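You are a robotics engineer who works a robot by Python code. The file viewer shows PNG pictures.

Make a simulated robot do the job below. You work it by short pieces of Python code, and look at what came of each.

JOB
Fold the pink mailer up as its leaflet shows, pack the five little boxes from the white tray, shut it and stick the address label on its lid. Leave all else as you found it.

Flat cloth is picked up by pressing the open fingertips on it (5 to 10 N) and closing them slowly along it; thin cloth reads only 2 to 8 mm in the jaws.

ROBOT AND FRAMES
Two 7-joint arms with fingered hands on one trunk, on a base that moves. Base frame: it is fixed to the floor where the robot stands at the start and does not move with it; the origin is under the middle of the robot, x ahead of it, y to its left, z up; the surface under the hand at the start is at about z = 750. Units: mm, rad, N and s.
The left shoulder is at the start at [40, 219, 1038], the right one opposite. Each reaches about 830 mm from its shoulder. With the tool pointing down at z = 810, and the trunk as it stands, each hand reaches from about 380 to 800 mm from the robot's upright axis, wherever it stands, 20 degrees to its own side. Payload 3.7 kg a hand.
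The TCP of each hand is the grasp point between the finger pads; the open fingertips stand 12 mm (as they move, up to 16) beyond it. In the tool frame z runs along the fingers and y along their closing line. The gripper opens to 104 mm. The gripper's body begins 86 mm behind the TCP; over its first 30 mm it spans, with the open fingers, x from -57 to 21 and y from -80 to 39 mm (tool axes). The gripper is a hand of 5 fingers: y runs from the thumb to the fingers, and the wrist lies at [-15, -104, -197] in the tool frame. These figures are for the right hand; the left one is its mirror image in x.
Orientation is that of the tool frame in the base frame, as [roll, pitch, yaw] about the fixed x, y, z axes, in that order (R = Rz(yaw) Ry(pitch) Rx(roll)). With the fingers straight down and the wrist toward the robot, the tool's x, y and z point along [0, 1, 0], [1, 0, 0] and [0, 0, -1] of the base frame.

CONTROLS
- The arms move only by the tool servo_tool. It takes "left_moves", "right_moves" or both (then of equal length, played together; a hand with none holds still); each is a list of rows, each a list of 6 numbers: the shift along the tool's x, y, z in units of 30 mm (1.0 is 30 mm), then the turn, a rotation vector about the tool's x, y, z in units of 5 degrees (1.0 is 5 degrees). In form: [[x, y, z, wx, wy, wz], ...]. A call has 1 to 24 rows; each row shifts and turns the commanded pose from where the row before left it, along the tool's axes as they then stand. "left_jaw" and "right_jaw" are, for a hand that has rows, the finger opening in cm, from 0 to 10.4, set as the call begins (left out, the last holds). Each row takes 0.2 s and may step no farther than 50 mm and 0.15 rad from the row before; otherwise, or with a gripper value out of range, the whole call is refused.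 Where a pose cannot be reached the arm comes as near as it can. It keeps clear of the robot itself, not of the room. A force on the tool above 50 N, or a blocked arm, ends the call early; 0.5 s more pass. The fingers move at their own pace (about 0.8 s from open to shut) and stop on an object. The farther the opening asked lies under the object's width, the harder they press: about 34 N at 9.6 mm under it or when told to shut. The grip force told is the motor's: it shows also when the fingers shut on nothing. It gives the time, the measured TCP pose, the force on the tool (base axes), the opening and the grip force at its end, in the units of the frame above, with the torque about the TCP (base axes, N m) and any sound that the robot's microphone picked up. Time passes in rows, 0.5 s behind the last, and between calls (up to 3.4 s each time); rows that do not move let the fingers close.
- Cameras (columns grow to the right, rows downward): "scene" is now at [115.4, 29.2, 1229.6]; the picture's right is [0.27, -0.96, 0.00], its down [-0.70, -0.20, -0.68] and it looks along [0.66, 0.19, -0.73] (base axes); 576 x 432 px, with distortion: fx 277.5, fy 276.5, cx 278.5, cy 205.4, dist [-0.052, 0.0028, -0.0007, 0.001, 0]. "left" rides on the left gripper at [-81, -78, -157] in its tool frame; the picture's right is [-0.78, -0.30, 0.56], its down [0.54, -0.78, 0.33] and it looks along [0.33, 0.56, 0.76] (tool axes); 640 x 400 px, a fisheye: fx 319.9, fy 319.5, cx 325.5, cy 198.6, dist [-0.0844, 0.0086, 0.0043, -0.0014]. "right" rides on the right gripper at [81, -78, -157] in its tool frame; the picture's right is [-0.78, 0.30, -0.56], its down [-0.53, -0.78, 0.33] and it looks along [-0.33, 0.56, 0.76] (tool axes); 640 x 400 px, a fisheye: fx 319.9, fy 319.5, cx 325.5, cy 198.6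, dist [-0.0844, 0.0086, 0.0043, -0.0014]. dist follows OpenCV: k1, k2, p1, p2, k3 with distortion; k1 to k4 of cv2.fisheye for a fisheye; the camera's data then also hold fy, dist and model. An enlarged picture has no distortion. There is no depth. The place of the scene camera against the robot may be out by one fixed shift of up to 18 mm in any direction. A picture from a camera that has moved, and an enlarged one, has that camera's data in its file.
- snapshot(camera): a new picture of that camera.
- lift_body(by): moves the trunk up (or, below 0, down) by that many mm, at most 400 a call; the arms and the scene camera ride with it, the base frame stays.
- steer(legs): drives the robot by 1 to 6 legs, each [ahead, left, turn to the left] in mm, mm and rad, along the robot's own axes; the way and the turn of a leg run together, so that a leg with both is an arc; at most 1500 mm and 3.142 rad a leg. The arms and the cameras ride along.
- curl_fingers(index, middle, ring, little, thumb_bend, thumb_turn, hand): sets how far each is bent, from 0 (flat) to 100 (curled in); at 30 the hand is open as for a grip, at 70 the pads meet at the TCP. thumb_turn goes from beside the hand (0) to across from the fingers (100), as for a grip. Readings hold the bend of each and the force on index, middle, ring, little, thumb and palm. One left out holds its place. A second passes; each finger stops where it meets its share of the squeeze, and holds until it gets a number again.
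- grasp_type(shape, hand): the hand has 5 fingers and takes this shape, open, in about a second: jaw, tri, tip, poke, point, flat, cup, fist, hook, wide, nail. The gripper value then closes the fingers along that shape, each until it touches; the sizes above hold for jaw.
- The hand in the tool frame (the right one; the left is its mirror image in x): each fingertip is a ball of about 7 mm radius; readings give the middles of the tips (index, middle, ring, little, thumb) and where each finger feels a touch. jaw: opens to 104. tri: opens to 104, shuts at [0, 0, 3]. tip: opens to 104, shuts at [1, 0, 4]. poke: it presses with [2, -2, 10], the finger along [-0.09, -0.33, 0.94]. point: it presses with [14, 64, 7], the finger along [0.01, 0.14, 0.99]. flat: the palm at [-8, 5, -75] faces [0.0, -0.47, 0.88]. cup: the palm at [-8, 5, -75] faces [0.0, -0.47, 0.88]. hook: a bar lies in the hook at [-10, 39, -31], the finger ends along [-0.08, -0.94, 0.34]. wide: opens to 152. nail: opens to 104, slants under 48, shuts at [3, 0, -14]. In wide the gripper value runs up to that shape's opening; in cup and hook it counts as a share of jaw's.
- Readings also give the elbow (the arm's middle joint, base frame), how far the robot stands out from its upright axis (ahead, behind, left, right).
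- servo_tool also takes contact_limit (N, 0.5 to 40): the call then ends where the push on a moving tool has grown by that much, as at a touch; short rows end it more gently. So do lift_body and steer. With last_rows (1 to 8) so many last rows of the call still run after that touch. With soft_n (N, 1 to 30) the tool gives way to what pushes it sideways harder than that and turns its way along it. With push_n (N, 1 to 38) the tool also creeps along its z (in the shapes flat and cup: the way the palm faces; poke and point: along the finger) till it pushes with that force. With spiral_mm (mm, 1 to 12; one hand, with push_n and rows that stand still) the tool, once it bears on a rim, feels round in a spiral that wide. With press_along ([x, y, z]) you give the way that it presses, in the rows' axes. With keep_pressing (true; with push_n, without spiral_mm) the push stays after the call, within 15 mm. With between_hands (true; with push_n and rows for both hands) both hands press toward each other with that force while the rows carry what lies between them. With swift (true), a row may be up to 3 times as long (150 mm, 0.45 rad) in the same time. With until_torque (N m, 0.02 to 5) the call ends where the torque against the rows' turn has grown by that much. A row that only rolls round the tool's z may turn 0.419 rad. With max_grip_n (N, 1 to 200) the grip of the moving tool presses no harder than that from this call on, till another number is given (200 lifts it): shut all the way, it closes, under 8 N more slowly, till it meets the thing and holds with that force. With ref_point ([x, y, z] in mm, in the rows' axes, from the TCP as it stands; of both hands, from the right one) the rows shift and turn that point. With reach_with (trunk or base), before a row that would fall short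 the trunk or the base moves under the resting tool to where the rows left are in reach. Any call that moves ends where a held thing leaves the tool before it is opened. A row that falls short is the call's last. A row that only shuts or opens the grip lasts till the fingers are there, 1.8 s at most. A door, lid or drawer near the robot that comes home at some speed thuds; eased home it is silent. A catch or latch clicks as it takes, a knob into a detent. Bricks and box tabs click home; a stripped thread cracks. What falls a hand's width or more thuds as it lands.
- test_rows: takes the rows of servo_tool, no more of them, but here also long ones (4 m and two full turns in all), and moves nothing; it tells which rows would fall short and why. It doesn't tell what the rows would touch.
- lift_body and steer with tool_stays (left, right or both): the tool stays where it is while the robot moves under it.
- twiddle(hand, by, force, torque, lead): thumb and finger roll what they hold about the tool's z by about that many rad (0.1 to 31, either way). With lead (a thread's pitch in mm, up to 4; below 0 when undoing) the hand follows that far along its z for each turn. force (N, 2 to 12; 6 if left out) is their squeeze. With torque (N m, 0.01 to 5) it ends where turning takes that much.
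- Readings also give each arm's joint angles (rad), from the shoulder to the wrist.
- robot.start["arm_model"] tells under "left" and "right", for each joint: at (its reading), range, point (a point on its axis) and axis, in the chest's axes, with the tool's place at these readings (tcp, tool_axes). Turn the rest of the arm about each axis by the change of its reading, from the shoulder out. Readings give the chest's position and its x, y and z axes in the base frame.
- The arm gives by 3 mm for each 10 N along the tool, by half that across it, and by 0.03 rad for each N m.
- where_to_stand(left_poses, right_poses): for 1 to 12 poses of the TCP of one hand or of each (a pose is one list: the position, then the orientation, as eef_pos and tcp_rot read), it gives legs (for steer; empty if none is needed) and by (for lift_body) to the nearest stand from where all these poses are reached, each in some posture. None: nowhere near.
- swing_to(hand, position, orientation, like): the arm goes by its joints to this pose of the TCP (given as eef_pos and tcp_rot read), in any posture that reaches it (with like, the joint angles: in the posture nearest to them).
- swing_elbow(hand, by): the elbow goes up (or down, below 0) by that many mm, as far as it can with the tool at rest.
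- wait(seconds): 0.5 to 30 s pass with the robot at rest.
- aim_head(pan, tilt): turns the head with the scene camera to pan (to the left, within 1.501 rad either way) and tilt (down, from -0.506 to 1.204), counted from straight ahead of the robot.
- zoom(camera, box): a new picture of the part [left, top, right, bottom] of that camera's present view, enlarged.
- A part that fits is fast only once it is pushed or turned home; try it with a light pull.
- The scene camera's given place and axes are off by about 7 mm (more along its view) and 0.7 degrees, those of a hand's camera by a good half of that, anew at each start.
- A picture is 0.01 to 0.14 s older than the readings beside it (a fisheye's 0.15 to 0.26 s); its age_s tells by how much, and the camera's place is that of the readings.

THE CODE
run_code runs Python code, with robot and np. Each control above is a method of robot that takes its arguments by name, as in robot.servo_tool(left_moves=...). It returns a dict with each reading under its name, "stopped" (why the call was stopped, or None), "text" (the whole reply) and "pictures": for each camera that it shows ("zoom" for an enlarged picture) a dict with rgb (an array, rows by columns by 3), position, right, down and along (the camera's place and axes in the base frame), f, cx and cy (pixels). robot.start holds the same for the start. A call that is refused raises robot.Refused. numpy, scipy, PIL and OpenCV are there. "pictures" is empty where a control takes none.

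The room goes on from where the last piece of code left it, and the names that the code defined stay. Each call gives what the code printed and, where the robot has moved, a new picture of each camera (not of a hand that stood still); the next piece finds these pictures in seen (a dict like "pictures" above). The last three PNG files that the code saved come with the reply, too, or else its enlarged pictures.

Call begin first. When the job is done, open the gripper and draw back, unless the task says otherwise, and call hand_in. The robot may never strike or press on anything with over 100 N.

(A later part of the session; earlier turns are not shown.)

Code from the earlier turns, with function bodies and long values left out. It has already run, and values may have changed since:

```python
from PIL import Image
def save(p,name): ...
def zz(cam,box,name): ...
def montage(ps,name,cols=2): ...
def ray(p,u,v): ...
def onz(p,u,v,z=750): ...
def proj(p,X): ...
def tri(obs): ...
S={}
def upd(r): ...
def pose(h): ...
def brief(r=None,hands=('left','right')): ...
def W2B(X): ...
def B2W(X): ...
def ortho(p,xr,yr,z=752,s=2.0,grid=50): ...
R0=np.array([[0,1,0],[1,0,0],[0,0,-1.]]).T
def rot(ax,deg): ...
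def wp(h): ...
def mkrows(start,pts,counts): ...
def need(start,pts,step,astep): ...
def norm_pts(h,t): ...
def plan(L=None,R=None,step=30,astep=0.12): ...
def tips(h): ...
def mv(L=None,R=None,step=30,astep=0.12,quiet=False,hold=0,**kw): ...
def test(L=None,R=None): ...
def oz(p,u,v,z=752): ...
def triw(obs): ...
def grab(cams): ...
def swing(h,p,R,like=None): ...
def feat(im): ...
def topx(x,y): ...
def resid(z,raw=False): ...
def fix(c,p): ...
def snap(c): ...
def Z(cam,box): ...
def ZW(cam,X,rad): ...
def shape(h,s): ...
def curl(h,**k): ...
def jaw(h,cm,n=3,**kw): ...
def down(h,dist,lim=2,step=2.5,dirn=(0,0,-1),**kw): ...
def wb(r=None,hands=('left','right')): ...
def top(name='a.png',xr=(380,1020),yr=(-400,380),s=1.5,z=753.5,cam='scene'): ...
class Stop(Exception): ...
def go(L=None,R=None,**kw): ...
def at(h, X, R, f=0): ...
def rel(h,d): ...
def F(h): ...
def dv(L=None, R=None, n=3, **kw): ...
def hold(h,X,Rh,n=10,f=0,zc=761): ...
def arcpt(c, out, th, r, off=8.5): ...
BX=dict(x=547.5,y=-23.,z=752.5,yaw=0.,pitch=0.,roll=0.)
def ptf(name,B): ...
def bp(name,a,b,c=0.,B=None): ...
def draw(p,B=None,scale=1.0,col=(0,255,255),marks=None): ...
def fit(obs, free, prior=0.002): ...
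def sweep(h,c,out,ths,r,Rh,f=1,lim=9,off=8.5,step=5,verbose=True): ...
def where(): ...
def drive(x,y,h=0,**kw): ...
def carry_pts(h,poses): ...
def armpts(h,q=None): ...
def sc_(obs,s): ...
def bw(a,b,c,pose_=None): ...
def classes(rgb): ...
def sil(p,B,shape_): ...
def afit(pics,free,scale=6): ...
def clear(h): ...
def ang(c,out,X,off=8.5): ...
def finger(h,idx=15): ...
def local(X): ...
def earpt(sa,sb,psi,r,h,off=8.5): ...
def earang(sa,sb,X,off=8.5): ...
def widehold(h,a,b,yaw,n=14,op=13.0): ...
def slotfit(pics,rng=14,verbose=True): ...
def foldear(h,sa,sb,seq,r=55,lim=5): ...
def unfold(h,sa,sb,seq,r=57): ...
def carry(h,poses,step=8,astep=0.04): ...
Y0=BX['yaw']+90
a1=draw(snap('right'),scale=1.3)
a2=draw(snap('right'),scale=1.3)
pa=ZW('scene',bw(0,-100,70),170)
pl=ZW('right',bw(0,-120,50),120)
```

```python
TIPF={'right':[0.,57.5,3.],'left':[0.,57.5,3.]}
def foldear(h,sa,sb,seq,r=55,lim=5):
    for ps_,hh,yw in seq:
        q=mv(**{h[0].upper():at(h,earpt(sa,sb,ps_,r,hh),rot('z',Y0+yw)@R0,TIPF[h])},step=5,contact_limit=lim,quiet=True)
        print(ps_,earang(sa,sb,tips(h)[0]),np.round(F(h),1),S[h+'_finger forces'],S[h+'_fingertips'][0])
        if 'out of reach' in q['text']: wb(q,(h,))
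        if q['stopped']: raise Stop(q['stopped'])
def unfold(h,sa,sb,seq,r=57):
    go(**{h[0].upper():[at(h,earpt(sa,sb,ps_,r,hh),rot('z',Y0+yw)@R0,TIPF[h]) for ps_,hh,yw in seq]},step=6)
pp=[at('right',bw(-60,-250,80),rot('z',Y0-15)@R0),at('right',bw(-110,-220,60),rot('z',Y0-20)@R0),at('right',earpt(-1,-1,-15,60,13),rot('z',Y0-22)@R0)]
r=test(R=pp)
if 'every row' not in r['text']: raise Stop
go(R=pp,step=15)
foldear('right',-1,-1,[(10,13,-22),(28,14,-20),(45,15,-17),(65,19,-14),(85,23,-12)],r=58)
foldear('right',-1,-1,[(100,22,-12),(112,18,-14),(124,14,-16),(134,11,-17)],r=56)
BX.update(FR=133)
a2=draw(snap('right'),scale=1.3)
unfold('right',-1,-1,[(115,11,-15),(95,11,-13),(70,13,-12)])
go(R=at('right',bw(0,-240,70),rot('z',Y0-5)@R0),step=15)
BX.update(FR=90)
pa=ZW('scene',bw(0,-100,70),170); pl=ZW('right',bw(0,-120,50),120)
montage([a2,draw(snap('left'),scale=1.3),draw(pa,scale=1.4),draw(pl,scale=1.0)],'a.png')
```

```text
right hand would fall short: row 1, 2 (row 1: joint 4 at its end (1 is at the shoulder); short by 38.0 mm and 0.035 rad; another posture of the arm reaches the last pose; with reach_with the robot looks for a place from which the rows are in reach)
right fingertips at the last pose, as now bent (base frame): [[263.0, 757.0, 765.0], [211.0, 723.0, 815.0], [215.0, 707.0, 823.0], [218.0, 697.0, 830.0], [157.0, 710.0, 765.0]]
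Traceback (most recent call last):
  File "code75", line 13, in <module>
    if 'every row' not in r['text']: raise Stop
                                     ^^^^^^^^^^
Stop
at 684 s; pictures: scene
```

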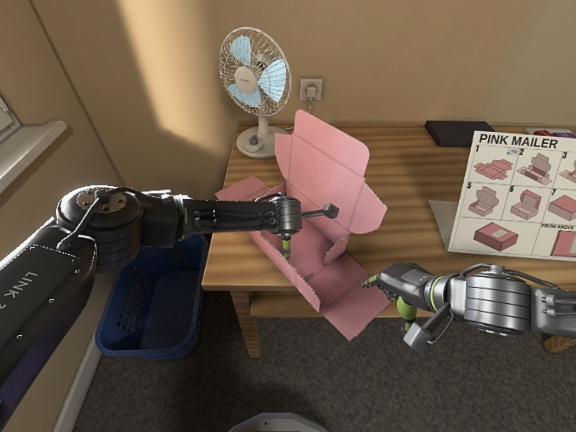

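```python
pp=[at('right',bw(-10,-212,20),rot('z',Y0-15)@R0),at('right',bw(-70,-212,16),rot('z',Y0-25)@R0),at('right',bw(-100,-210,14),rot('z',Y0-28)@R0),at('right',earpt(-1,-1,-15,60,13),rot('z',Y0-25)@R0)]
r=test(R=pp)
if 'every row' not in r['text']: raise Stop
go(R=pp,step=12)
foldear('right',-1,-1,[(10,13,-24),(28,14,-22),(45,15,-18),(65,19,-14),(85,23,-12)],r=58)
foldear('right',-1,-1,[(100,22,-12),(112,18,-14),(124,14,-16),(134,11,-17)],r=56)
BX.update(FR=133)
a2=draw(snap('right'),scale=1.3)
unfold('right',-1,-1,[(115,11,-15),(95,11,-13),(70,13,-12)])
go(R=at('right',bw(20,-220,50),rot('z',Y0)@R0),step=15)
BX.update(FR=90)
pa=ZW('scene',bw(0,-100,70),170); pl=ZW('right',bw(0,-120,50),120)
montage([a2,draw(snap('left'),scale=1.3),draw(pa,scale=1.4),draw(pl,scale=1.0)],'a.png')
```

```text
every row is in reach
right fingertips at the last pose, as now bent (base frame): [[263.0, 757.0, 764.0], [209.0, 726.0, 814.0], [212.0, 710.0, 823.0], [215.0, 699.0, 830.0], [155.0, 716.0, 765.0]]
10 (7.8, 59.0, 11.6) [-0.7  0.9 -1. ] [0.7, 0.1, 0.0, 0.1, 0.1, 0.1] [0.9, 56.3, 3.0]
28 (30.0, 57.2, 15.3) [-0.9  1.1 -0.1] [1.0, 0.0, 0.0, 0.0, 0.1, 0.0] [0.2, 58.9, 2.5]
45 (43.8, 61.7, 16.7) [-1.   0.4  0.2] [0.8, 0.0, 0.0, 0.0, 0.0, 0.0] [-0.6, 56.9, 2.3]
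65 (59.7, 61.5, 14.6) [-0.8  0.6 -0.3] [1.0, 0.0, 0.0, 0.0, 0.1, 0.0] [-0.2, 49.5, 5.7]
85 (77.4, 58.0, 23.0) [-1.1 -0.  -0.2] [0.6, 0.0, 0.0, 0.0, 0.0, 0.0] [0.7, 50.4, 3.5]
100 (91.5, 54.9, 20.9) [-0.3 -0.6  0.1] [0.9, 0.0, 0.0, 0.0, 0.1, 0.0] [0.4, 48.7, 5.1]
112 (104.4, 55.7, 18.7) [-1.3  0.1  0.5] [0.7, 0.1, 0.0, 0.0, 0.0, 0.1] [-0.3, 49.7, 3.2]
124 (122.8, 50.1, 11.7) [ 0.  -0.6  0.9] [1.0, 0.0, 0.1, 0.0, 0.0, 0.1] [1.2, 51.1, 4.2]
134 (128.9, 49.8, 8.8) [ 0.5 -1.7  0.6] [1.1, 0.0, 0.0, 0.1, 0.0, 0.0] [0.1, 48.6, 5.6]
at 709 s; pictures: scene, right, a.png
```

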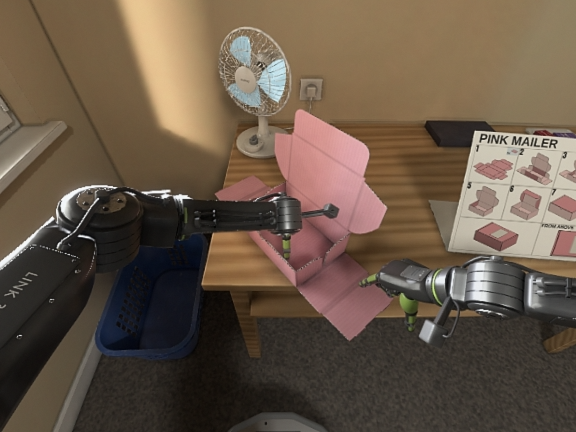

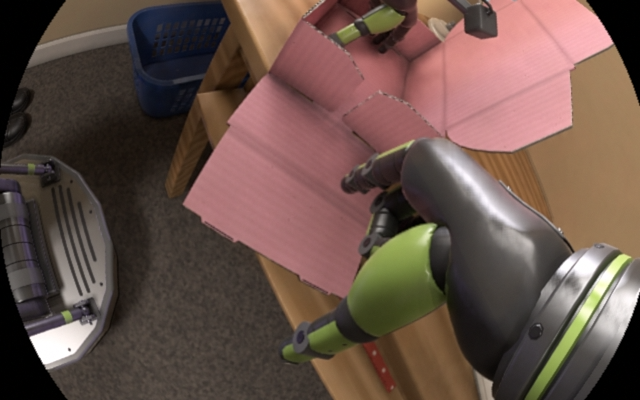

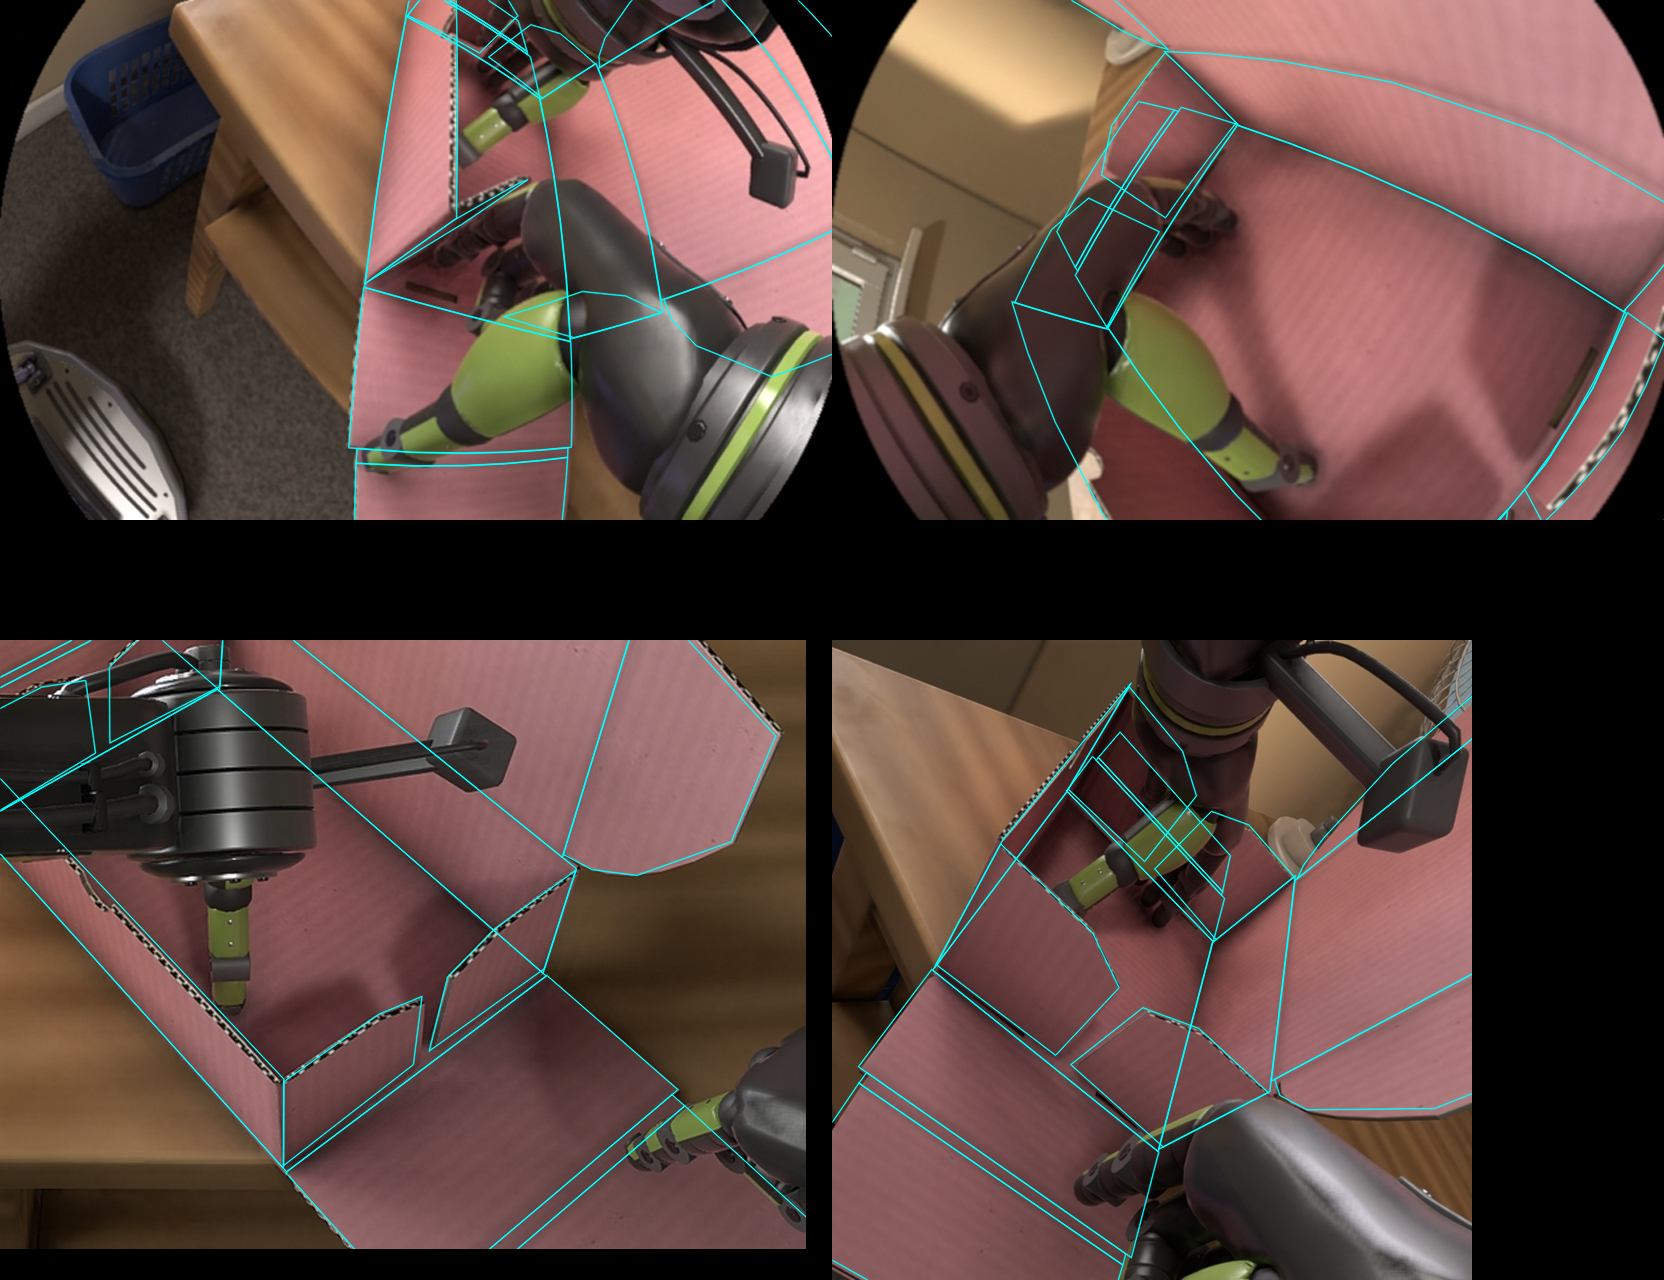

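```python
go(R=[at('right',bw(60,-300,40),rot('z',Y0+10)@R0)],step=20)
go(L=rel('left',[0,0,120]),step=20)
RL=rot('z',BX['yaw']+5)@R0
go(L=(bw(-85,15,135),RL),step=20)
shape('left','jaw'); jaw('left',9.0,n=6); shape('right','flat'); upd(robot.wait(seconds=1.5)); print(S['left_fingertips'],S['right_fingertips'])
slotfit([ZW('scene',bw(0,0,0),170)])
def straddle(h,b,dyaw=0,n=13,a=-78):
    Rh=rot('z',BX['yaw']+dyaw)@R0; k=h[0].upper()
    go(**{k:(bw(a,b,120),Rh)},step=20); go(**{k:(bw(a,b,24),Rh)},step=15)
    down(h,20,lim=2.5,step=2,quiet=True)
    r=upd(robot.servo_tool(**{h+'_moves':[[0]*6]*6},push_n=n,keep_pressing=True)); wb(r,(h,)); print(local(tips(h))[[1,4]])
straddle('left',12,5)
FLAT={'right':[-11.,105.,-19.],'left':[11.,105.,-19.]}
RR=rot('z',Y0)@rot('y',-10)@R0
pp=[at('right',bw(-10,-325,50),RR,FLAT['right']),at('right',bw(-10,-315,-32),RR,FLAT['right']),at('right',bw(-10,-252,-32),RR,FLAT['right'])]
test(R=pp); print(tips('right')[1], local(tips('right')))
```

```text
STOP: stopped in row 3 (left hand): the held thing left the tool; the commanded pose is now the measured one
L [573.1  70.  773.3] z [-0.  0. -1.] y [ 0.98  0.18 -0.  ] F [0.1 1.1 0.6] w 121.3 ff [0.1, 0.0, 0.1, 0.0, 0.0, 0.0]
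[[-5.8, 52.5, 3.5], [10.8, 52.6, 3.7], [26.8, 53.4, -0.5], [43.7, 51.4, -17.6], [0.2, -53.3, 3.1]] [[12.4, 95.9, -24.9], [-10.9, 106.6, -19.9], [-31.8, 98.0, -24.5], [-55.2, 76.2, -37.4], [41.0, 56.1, -47.1]]
slotfit: only 0
STOP: stopped in row 8 (left hand): the force on the tool changed by as much as was asked; the commanded pose now li
L [531.1 118.9 764.3] z [ 0. -0. -1.] y [ 0.68 -0.73  0.  ] F [-0.2  0.8 -0.1] w 89.8 ff [0.0, 0.7, 0.0, 0.0, 0.0, 0.0]
L [531.5 117.8 763.2] z [ 0.02 -0.02 -1.  ] y [ 0.68 -0.73  0.03] F [-2.9  4.6 13.5] w 89.6 ff [0.0, 13.6, 0.0, 0.0, 0.0, 0.1]
[[ -27.522   29.137    8.503]
 [-129.572    8.911    6.079]]
every row is in reach
right fingertips at the last pose, as now bent (base frame): [[256.0, 647.0, 725.0], [279.0, 638.0, 721.0], [287.0, 617.0, 723.0], [287.0, 584.0, 733.0], [203.0, 635.0, 739.0]]
[ 409.895 -155.447  815.402] [[  42.872 -263.293   68.619]
 [  63.909 -250.495   62.902]
 [  85.96  -255.4     67.551]
 [ 112.711 -272.9     80.487]
 [  21.346 -309.189   89.866]]
at 730 s; pictures: scene, right, left, 733_zoom.png
```

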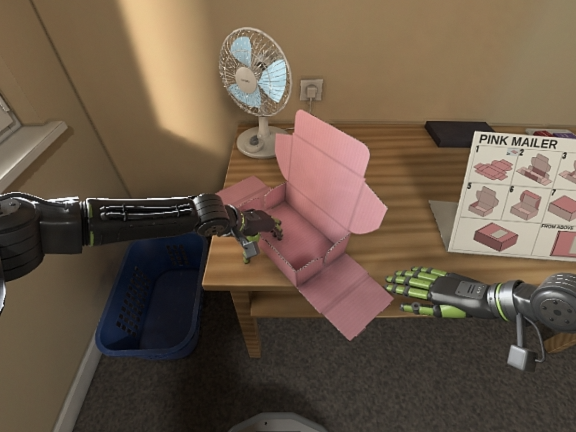

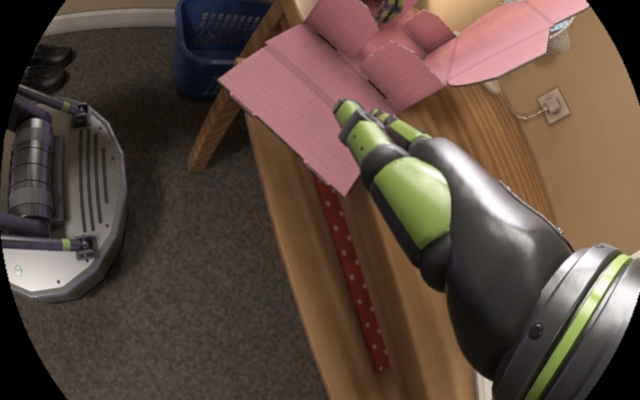

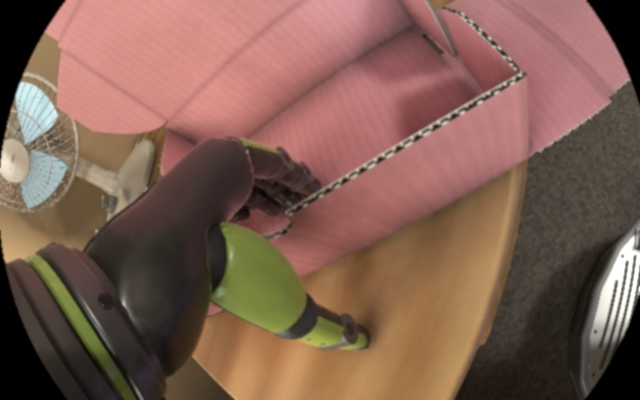

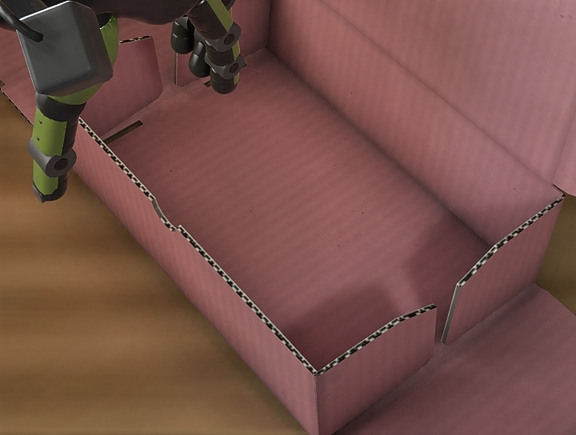

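```python
go(R=pp[:2],step=15); mv(R=pp[2],step=8,contact_limit=4)
cS=bw(-10,-122,0); oS=rot('z',BX['yaw'])@[0,-1,0]
sweep('right',cS,oS,[0,15,30,45,60],128,RR,f=FLAT['right'],lim=5,step=7)
BX.update(oR=52,sR=8,iR=8)
pa=ZW('scene',bw(20,-140,90),170); pl=ZW('right',bw(30,-150,90),130)
montage([draw(pa,scale=1.4),draw(pl,scale=1.0)],'a.png')
```

```text
R [ 275.2 -150.2  682.9] z [ 0.14  0.11 -0.98] y [0.78 0.6  0.18] F [0.3 0.7 0. ] w 0.1 ff [0.0, 0.1, 0.1, 0.0, 0.1, 0.1]
0 [ 281.8 -149.2  707.6] F [-0.1 -0.8 -0.6] [0.0, 0.2, 0.1, 0.0, 0.1, 0.1] other [-2.1  2.4 13.2]
15 [ 281.1 -149.1  740.6] F [-0.6 -1.1 -0.3] [0.0, 0.9, 0.0, 0.0, 0.0, 0.1] other [-2.   2.5 12.3]
30 [ 287.9 -143.   771. ] F [-1.1  0.1 -2. ] [0.0, 1.1, 0.1, 0.0, 0.1, 0.0] other [-0.9  1.7 13.3]
45 [ 304.9 -129.3  800.8] F [-0.3 -1.4 -1.1] [0.1, 1.1, 0.0, 0.1, 0.0, 0.0] other [-1.   3.1 13. ]
60 [ 323.4 -114.9  824. ] F [-1.  -0.9 -1.4] [0.0, 1.0, 0.1, 0.1, 0.0, 0.0] other [-1.8  2.4 13.6]
at 745 s; pictures: scene, right, a.png
```

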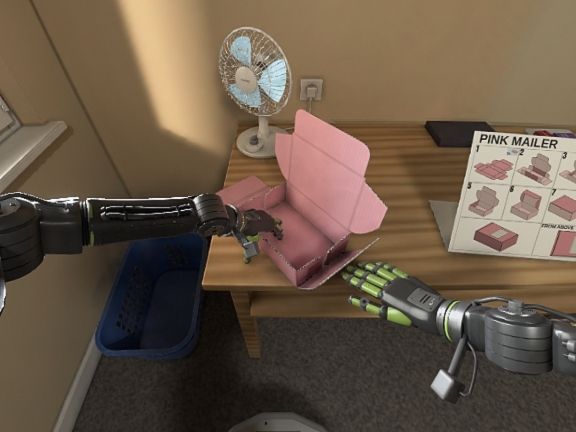

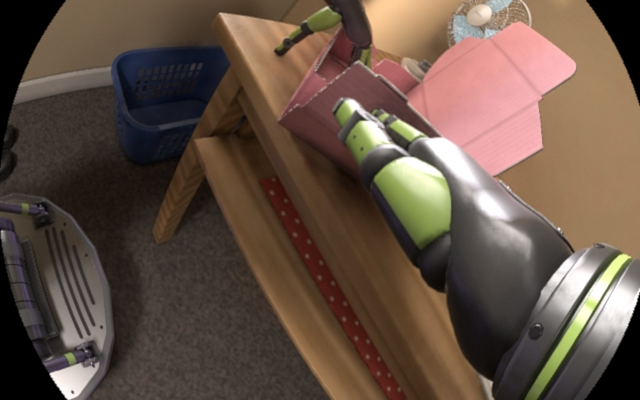

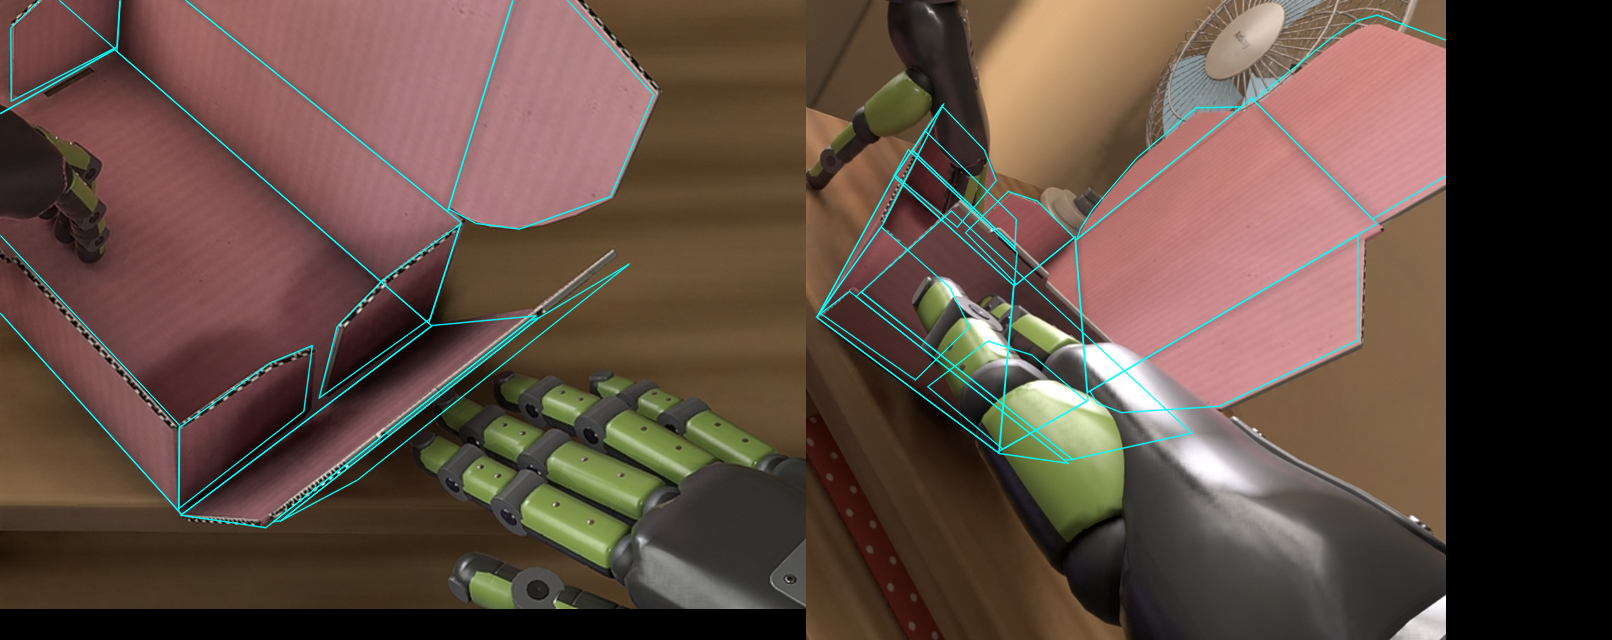

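```python
def uw(sb,a,u,w): return bw(a,sb*(122-u),w)
def touw(sb,X): l=local(X); return np.round([l[0],122-sb*l[1],l[2]],1)
def innerpt(phi,d,off=9,H=(4,77)):
    t=np.radians(phi); return (H[0]+d*np.sin(t)-off*np.cos(t),H[1]+d*np.cos(t)+off*np.sin(t))
RR=rot('z',Y0)@R0
sweep('right',cS,oS,[72,84,94],126,RR,f=FLAT['right'],lim=5,step=7)
BX.update(oR=86,sR=10,iR=10)
a1=draw(ZW('scene',bw(20,-120,90),150),scale=1.4)
for phi in(30,45,60,75,90):
    q=mv(R=at('right',uw(-1,-10,*innerpt(phi,50)),RR,FLAT['right']),step=5,contact_limit=6,quiet=True)
    print(phi,touw(-1,tips('right')[1]),np.round(F('right'),1),S['right_finger forces'],np.round(F('left'),1))
    if q['stopped']: break
BX.update(oR=90,sR=45,iR=45)
pa=ZW('scene',bw(20,-120,90),150)
montage([a1,draw(pa,scale=1.4),draw(snap('left'),scale=1.25),draw(snap('right'),scale=1.25)],'a.png')
```

```text
72 [ 340.5 -103.2  848.7] F [-1.  -0.7  0.2] [0.0, 1.0, 0.0, 0.1, 0.0, 0.0] other [-2.   2.4 12.6]
84 [358.6 -85.4 858. ] F [ 0.3 -0.5  0.2] [0.0, 0.9, 0.0, 0.1, 0.0, 0.0] other [-1.   2.4 13.3]
94 [376.4 -75.9 860. ] F [-0.8  0.  -0.1] [0.1, 0.8, 0.1, 0.1, 0.0, 0.0] other [-1.6  1.9 12.4]
30 [-10.2  20.9 124.2] [-2.  -1.3  0. ] [0.1, 2.2, 0.0, 0.0, 0.1, 0.0] [-1.6  1.7 12.3]
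45 [-11.7  32.3 118.7] [-2.2 -0.7  1.2] [0.1, 1.9, 0.0, 0.0, 0.1, 0.0] [-2.3  0.8 13.4]
60 [-12.7  44.8 114.2] [-2.3 -1.1  1.6] [0.0, 2.2, 0.0, 0.1, 0.1, 0.0] [-1.9  2.3 13.2]
75 [-9.1 51.4 98.1] [-0.9  0.7  1.4] [0.0, 2.2, 0.1, 0.1, 0.1, 0.0] [-1.5  1.1 12.7]
90 [-9.1 54.5 87.9] [ 0.2 -1.8  1.8] [0.0, 2.3, 0.0, 0.1, 0.0, 0.0] [-2.   2.  13.1]
at 757 s; pictures: scene, right, a.png
```

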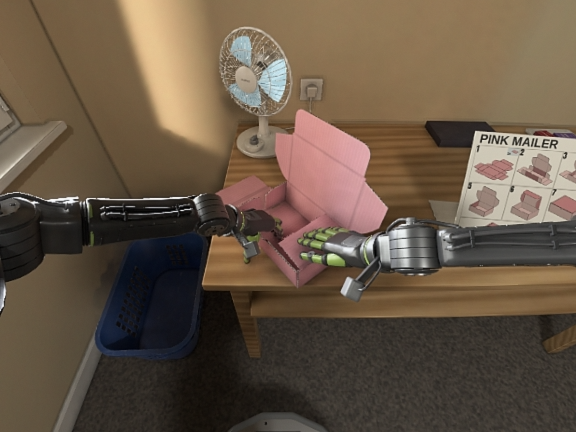

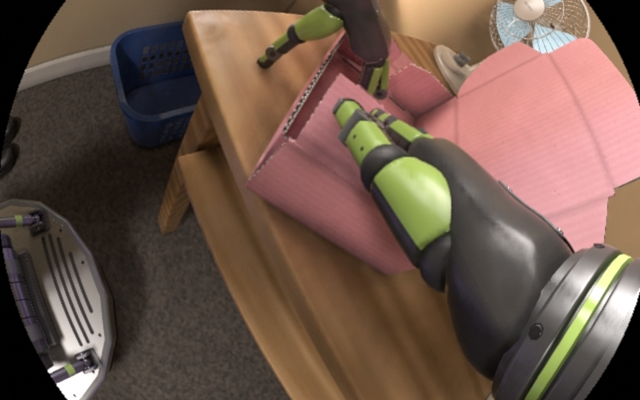

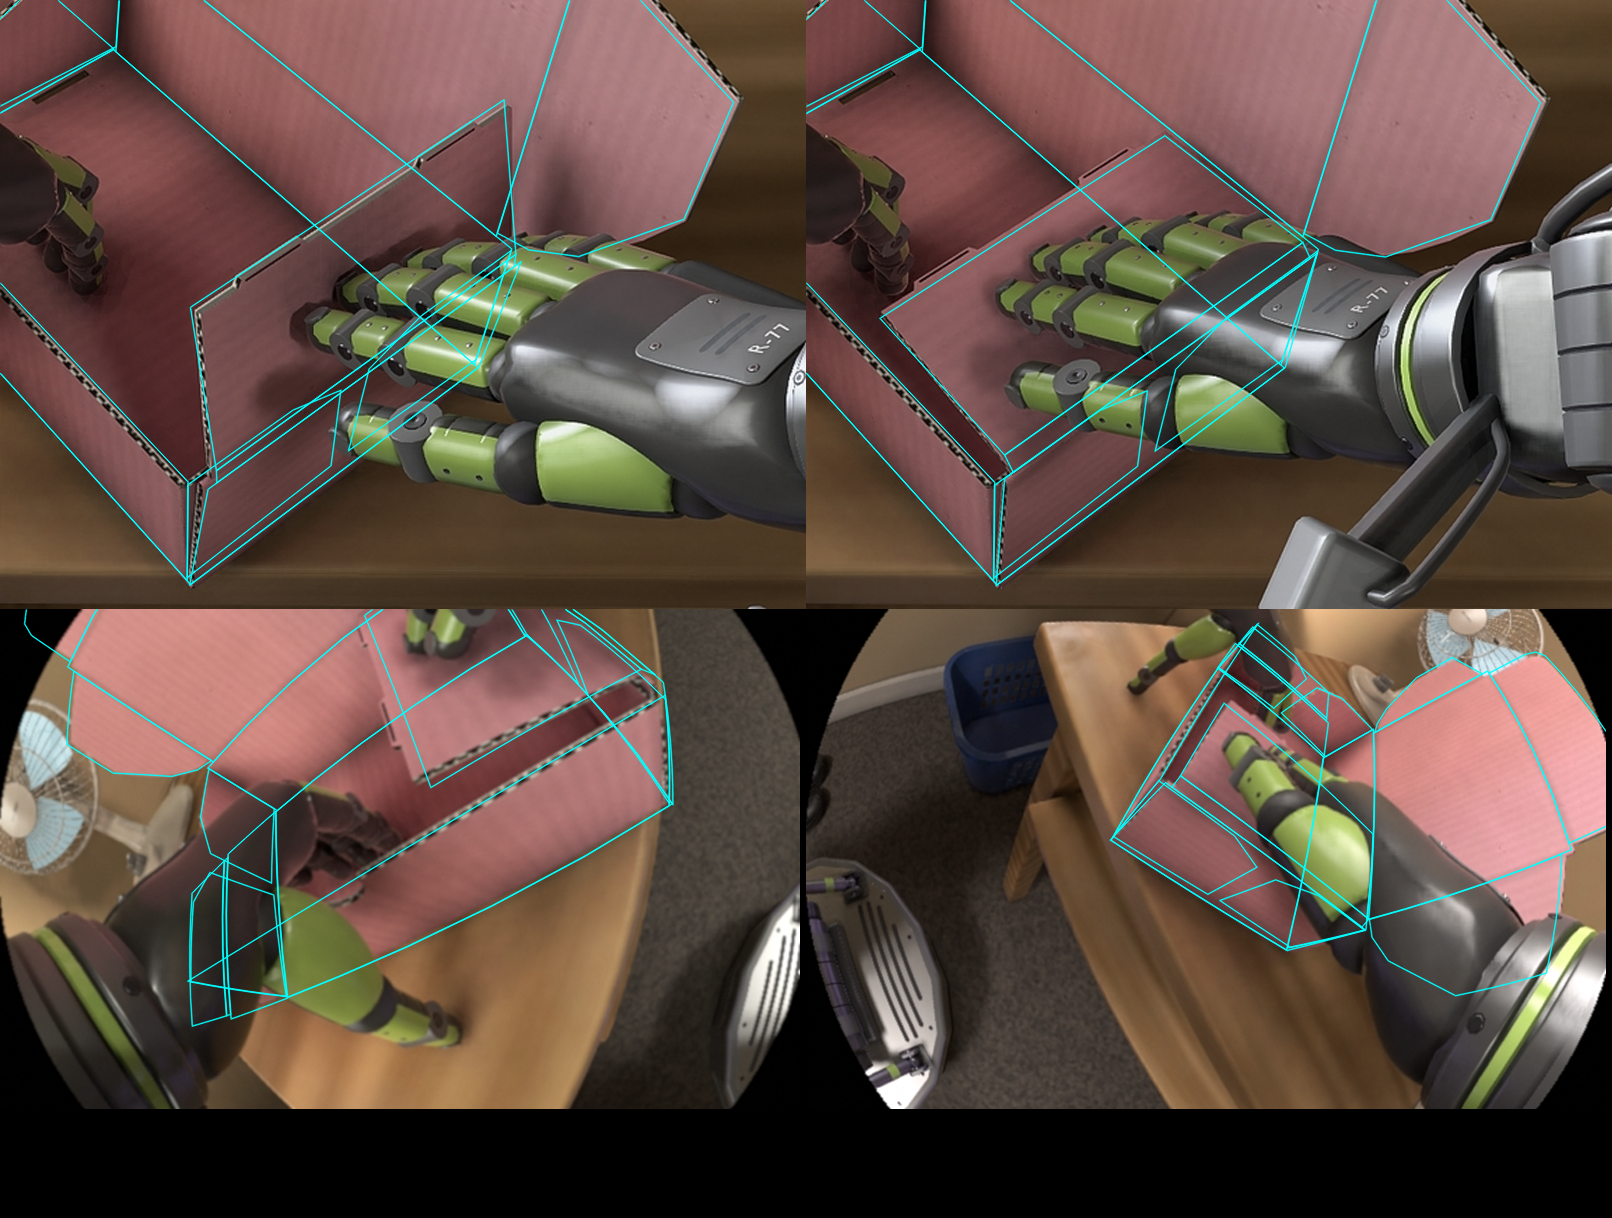

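```python
for phi,tl in((100,8),(112,16),(122,22)):
    q=mv(R=at('right',uw(-1,-10,*innerpt(phi,52)),rot('z',Y0)@rot('y',tl)@R0,FLAT['right']),step=4,astep=0.05,contact_limit=6,quiet=True)
    print(phi,touw(-1,tips('right')[1]),np.round(F('right'),1),S['right_finger forces'],np.round(F('left'),1))
    if q['stopped'] or 'out of reach' in q['text']: wb(q); break
BX.update(oR=86,sR=60,iR=60)
a1=draw(ZW('scene',bw(20,-120,90),150),scale=1.4); a2=draw(snap('left'),scale=1.25)
go(R=[at('right',uw(-1,-10,45,100),rot('z',Y0)@rot('y',10)@R0,FLAT['right']),at('right',uw(-1,-10,15,125),RR,FLAT['right']),at('right',uw(-1,-10,-35,140),RR,FLAT['right']),at('right',uw(-1,-10,-90,150),RR,FLAT['right'])],step=8)
BX.update(oR=55,sR=32,iR=32)
pa=ZW('scene',bw(20,-120,90),150)
montage([a1,a2,draw(pa,scale=1.4),draw(snap('left'),scale=1.25)],'a.png')
```

```text
100 [-10.4  57.5  76.4] [ 0.4 -0.1  1.8] [0.0, 1.4, 0.1, 0.0, 0.0, 0.0] [-1.9  1.8 13.2]
112 [-11.8  58.   67.9] [0.6 0.8 2.5] [0.0, 1.8, 0.0, 0.1, 0.1, 0.1] [-1.7  1.3 13.5]
122 [-10.7  54.5  53.8] [0.9 0.9 1.4] [0.1, 2.0, 0.0, 0.0, 0.0, 0.0] [-1.6  1.9 13.5]
  > right hand out of reach, approached as far as the arm can: row 22 (row 22: joint 4 at its end (1 is at the shoulder); short by 9.0 mm and 0.0 rad)
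L [533.4 117.5 762.9] z [ 0.03 -0.02 -1.  ] y [ 0.68 -0.73  0.03] F [-2.   1.6 12.1] w 90.6 ff [0.1, 12.5, 0.0, 0.0, 0.1, 0.1]
R [ 312.  -126.6  881.7] z [-0. -0. -1.] y [ 0.79  0.62 -0.  ] F [-0.5 -0.5 -0.1] w 0.1 ff [0.0, 0.0, 0.0, 0.0, 0.1, 0.0]
Traceback (most recent call last):
  File "code80", line 8, in <module>
    go(R=[at('right',uw(-1,-10,45,100),rot('z',Y0)@rot('y',10)@R0,FLAT['right']),at('right',uw(-1,-10,15,125),RR,FLAT['right']),at('right',uw(-1,-10,-35,140),RR,FLAT['right']),at('right',uw(-1,-10,-90,150),RR,FLAT['right'])],step=8)
    ~~^^^^^^^^^^^^^^^^^^^^^^^^^^^^^^^^^^^^^^^^^^^^^^^^^^^^^^^^^^^^^^^^^^^^^^^^^^^^^^^^^^^^^^^^^^^^^^^^^^^^^^^^^^^^^^^^^^^^^^^^^^^^^^^^^^^^^^^^^^^^^^^^^^^^^^^^^^^^^^^^^^^^^^^^^^^^^^^^^^^^^^^^^^^^^^^^^^^^^^^^^^^^^^^^^^^^^^^^^^^^^^^^^^
  File "code23", line 10, in go
    wb(r); raise Stop('reach')
           ^^^^^^^^^^^^^^^^^^^
Stop: reach
at 765 s; pictures: scene, right, 771_zoom.png
```

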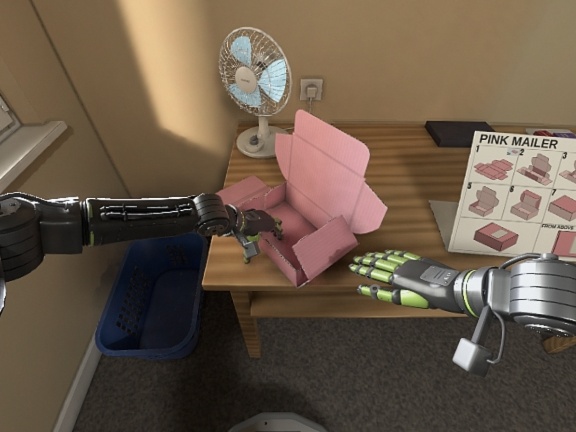

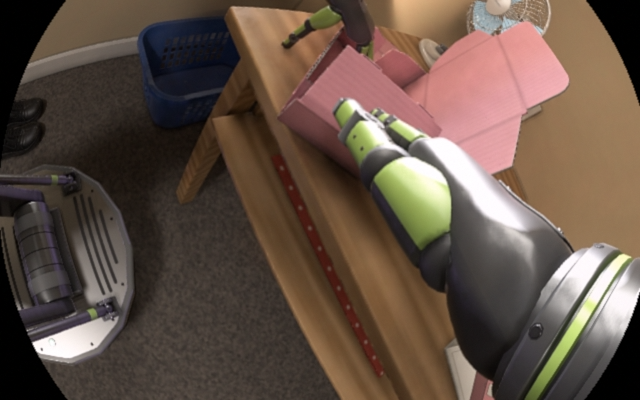

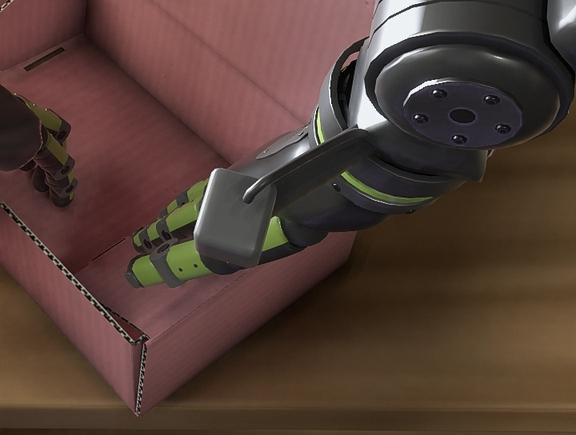

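```python
go(R=[(wp('right')[0]+[10,-30,-20],rot('z',Y0)@rot('y',-20)@R0)],step=15)
shape('right','jaw'); upd(robot.wait(seconds=2)); print(S['right_fingertips'],touw(-1,tips('right')[1]),touw(-1,tips('right')[4]))
BX.update(oR=62,sR=35,iR=35)
pa=ZW('scene',bw(20,-120,90),150); pl=ZW('left',bw(-20,-130,80),110)
montage([draw(pa,scale=1.6),draw(pl,scale=1.1)],'a.png')
```

```text
[[5.9, 58.6, 2.9], [-11.1, 60.3, 4.7], [-28.2, 60.2, 0.1], [-42.9, 56.6, -18.6], [1.0, -58.6, 1.8]] [  21.9 -140.3  127.1] [   9.5 -252.9   89. ]
at 770 s; pictures: scene, right, a.png
```

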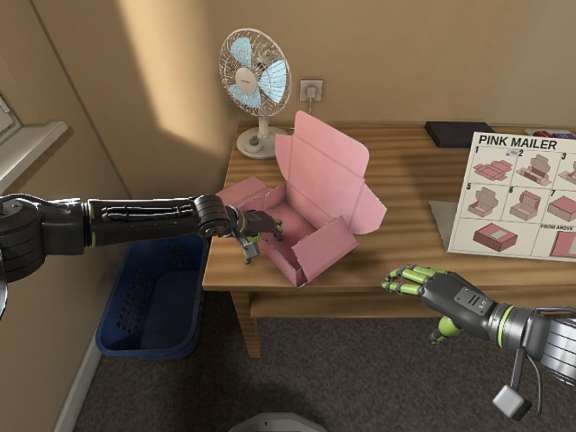

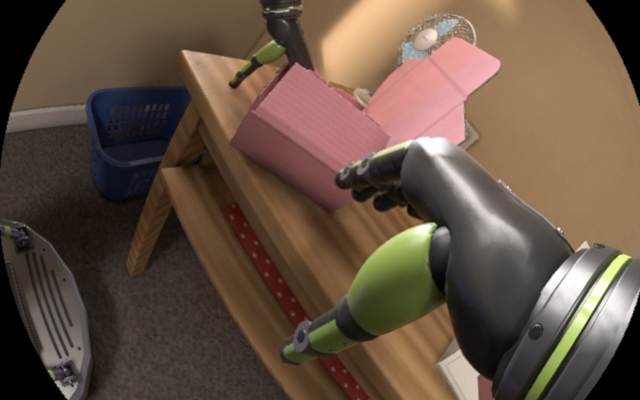

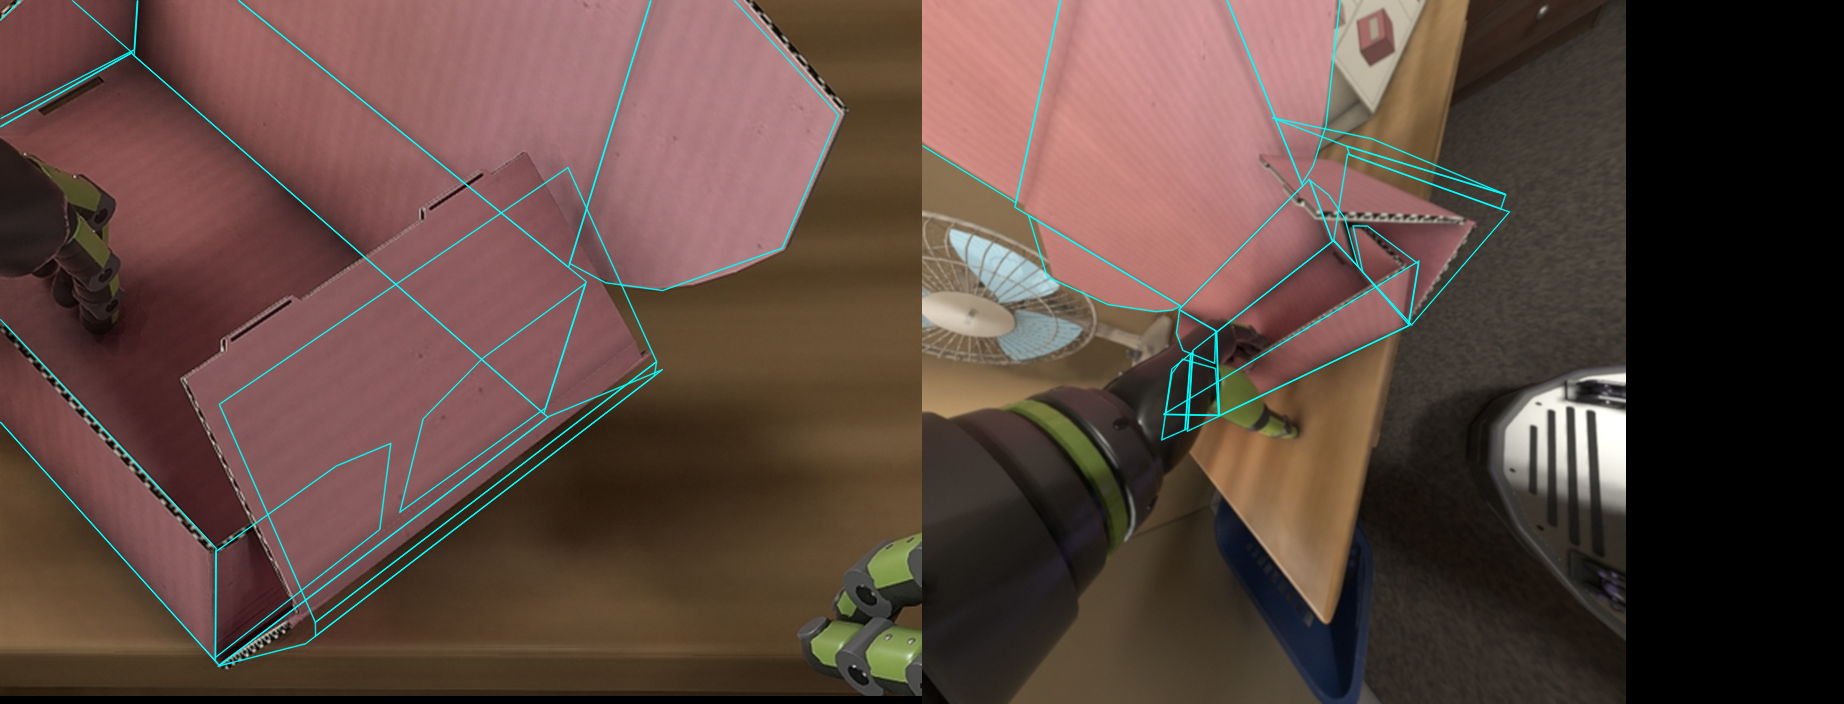

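```python
fit(sc_([(pa,182,380,'iR',-74,-278.5),(pa,526,152,'iR',74,-278.5),(pa,651,356,'oR',80,-198.5),(pa,289,626,'oR',-80,-198.5)],1.6)+sc_([(pl,1315-922,216,'iR',-74,-278.5),(pl,1260-922,157,'iR',74,-278.5),(pl,1474-922,223,'oR',-80,-198.5)],1.1),['oR','sR','iR'])
print(touw(-1,bp('iR',0,-278.5)),touw(-1,bp('iR',0,-205.5)),touw(-1,bp('oR',0,-198.5)))
def jawpose(h,sb,a,Pt,Pf):
    Pt=np.array(Pt,float);Pf=np.array(Pf,float); d=Pf-Pt; gap=np.linalg.norm(d); tau=np.degrees(np.arctan2(d[1],d[0]))
    Rh=rot('z',BX['yaw']-90*sb)@rot('y',-tau)@R0; m=(Pt+Pf)/2
    return at(h,uw(sb,a,*m),Rh,[0,0,3.]),(gap-15)/10,tau
steps=[((-75,35),(5,122)),((-40,33),(28,118)),((-22,35),(43,103)),((-11,38),innerpt(92,43)),((-10,38),innerpt(110,43)),((-10,38),innerpt(130,44)),((-10,36),innerpt(148,45)),((-10,34),innerpt(162,46)),((-10,32),innerpt(172,47)),((-10,30),innerpt(180,48))]
JP=[jawpose('right',-1,-10,*s) for s in steps]
print([(round(j[1],1),round(j[2])) for j in JP])
test(R=[j[0] for j in JP])
```

```text
{'oR': 67.8, 'sR': 49.3, 'iR': 26.9} res [2.2 2.5 2.3 1.5 3.2 1.7 5. ]
[ -0.   33.3 120. ] [ -0.  -25.7  77.1] [  0.  -28.9  70.8]
[(np.float64(10.3), 47), (np.float64(9.4), 51), (np.float64(7.9), 46), (np.float64(6.0), 39), (np.float64(5.1), 30), (np.float64(4.1), 18), (np.float64(3.1), 9), (np.float64(2.2), 3), (np.float64(1.4), -1), (np.float64(0.8), -2)]
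every row is in reach
right fingertips at the last pose, as now bent (base frame): [[406.0, 778.0, 777.0], [418.0, 767.0, 776.0], [431.0, 755.0, 780.0], [440.0, 743.0, 799.0], [328.0, 689.0, 784.0]]
at 770 s; pictures: scene
```

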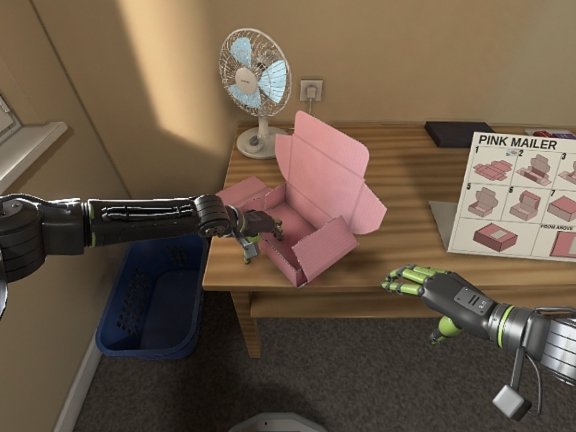

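```python
steps=[((-72,36),(3,122)),((-44,33),(17,108)),((-23,35),(32,98)),((-11,38),innerpt(92,43)),((-10,38),innerpt(110,43)),((-10,38),innerpt(130,44)),((-10,36),innerpt(148,45)),((-10,34),innerpt(162,46)),((-10,32),innerpt(172,47)),((-10,30),innerpt(180,48))]
def rollstep(h,sb,a,s,lim=8,grip=14):
    pt,cm,tau=jawpose(h,sb,a,*s); o='left' if h=='right' else 'right'
    q=mv(**{h[0].upper():pt,h+'_jaw':float(np.clip(cm,0,10.4))},step=4,astep=0.05,contact_limit=lim,max_grip_n=grip,quiet=True,hold=2)
    T=tips(h); print(round(cm,1),round(tau),'f',touw(sb,T[1]),'t',touw(sb,T[4]),np.round(F(h),1),S[h+'_finger forces'],'o',np.round(F(o),1))
    ex=[l for l in q['text'].split('\n') if any(k in l for k in('sound','click','heard','reach'))]
    if ex: print(ex)
    if q['stopped']: raise Stop(q['stopped'])
p0=jawpose('right',-1,-10,(-135,60),(-60,146))[0]
go(R=p0,step=15,right_jaw=10.0)
for s in steps[:7]: rollstep('right',-1,-10,s)
BX.update(oR=90,sR=85,iR=63)
pa=ZW('scene',bw(0,-100,50),130); pl=ZW('left',bw(-20,-100,60),100)
montage([draw(pa,scale=1.6),draw(pl,scale=1.1)],'a.png')
```

```text
9.9 49 f [  1.8   4.3 121.5] t [ -9.4 -71.9  36.4] [-1.   0.1 -0.1] [0.0, 0.1, 0.1, 0.0, 0.1, 0.0] o [-1.7  1.2 13.3]
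8.2 51 f [  0.4  18.4 107.6] t [-11.1 -42.9  32. ] [-0.3 -0.7  0. ] [0.0, 0.2, 0.0, 0.0, 0.0, 0.1] o [-2.3  0.8 12.8]
6.9 49 f [ 1.  31.2 97.9] t [-10.2 -24.1  35.9] [-0.  -0.8  0.6] [0.0, 0.7, 0.0, 0.1, 0.0, 0.0] o [-0.6  1.6 14.1]
6.0 39 f [ 0.4 45.5 82.3] t [-10.8 -12.2  37.2] [-0.4  0.5  0.6] [0.1, 0.7, 0.0, 0.0, 0.1, 0.0] o [-2.4  2.1 13. ]
5.1 30 f [ 1.1 45.2 68.7] t [-10.2  -8.1  39. ] [-2.  -0.5  0.8] [0.5, 0.6, 0.4, 0.1, 1.8, 0.0] o [-1.4  0.8 13.1]
4.1 18 f [ 2.2 44.6 55.8] t [-9.2 -5.7 39.7] [-1.3 -0.4  3.4] [1.3, 1.0, 0.1, 0.0, 1.5, 0.0] o [-0.8  0.3 12. ]
3.1 9 f [ 0.2 32.2 41.2] t [-10.9  -7.   36.9] [1.2 0.2 2.5] [1.6, 1.5, 0.1, 0.0, 2.4, 0.0] o [-1.7  0.8 14.1]
at 787 s; pictures: scene, right, a.png
```

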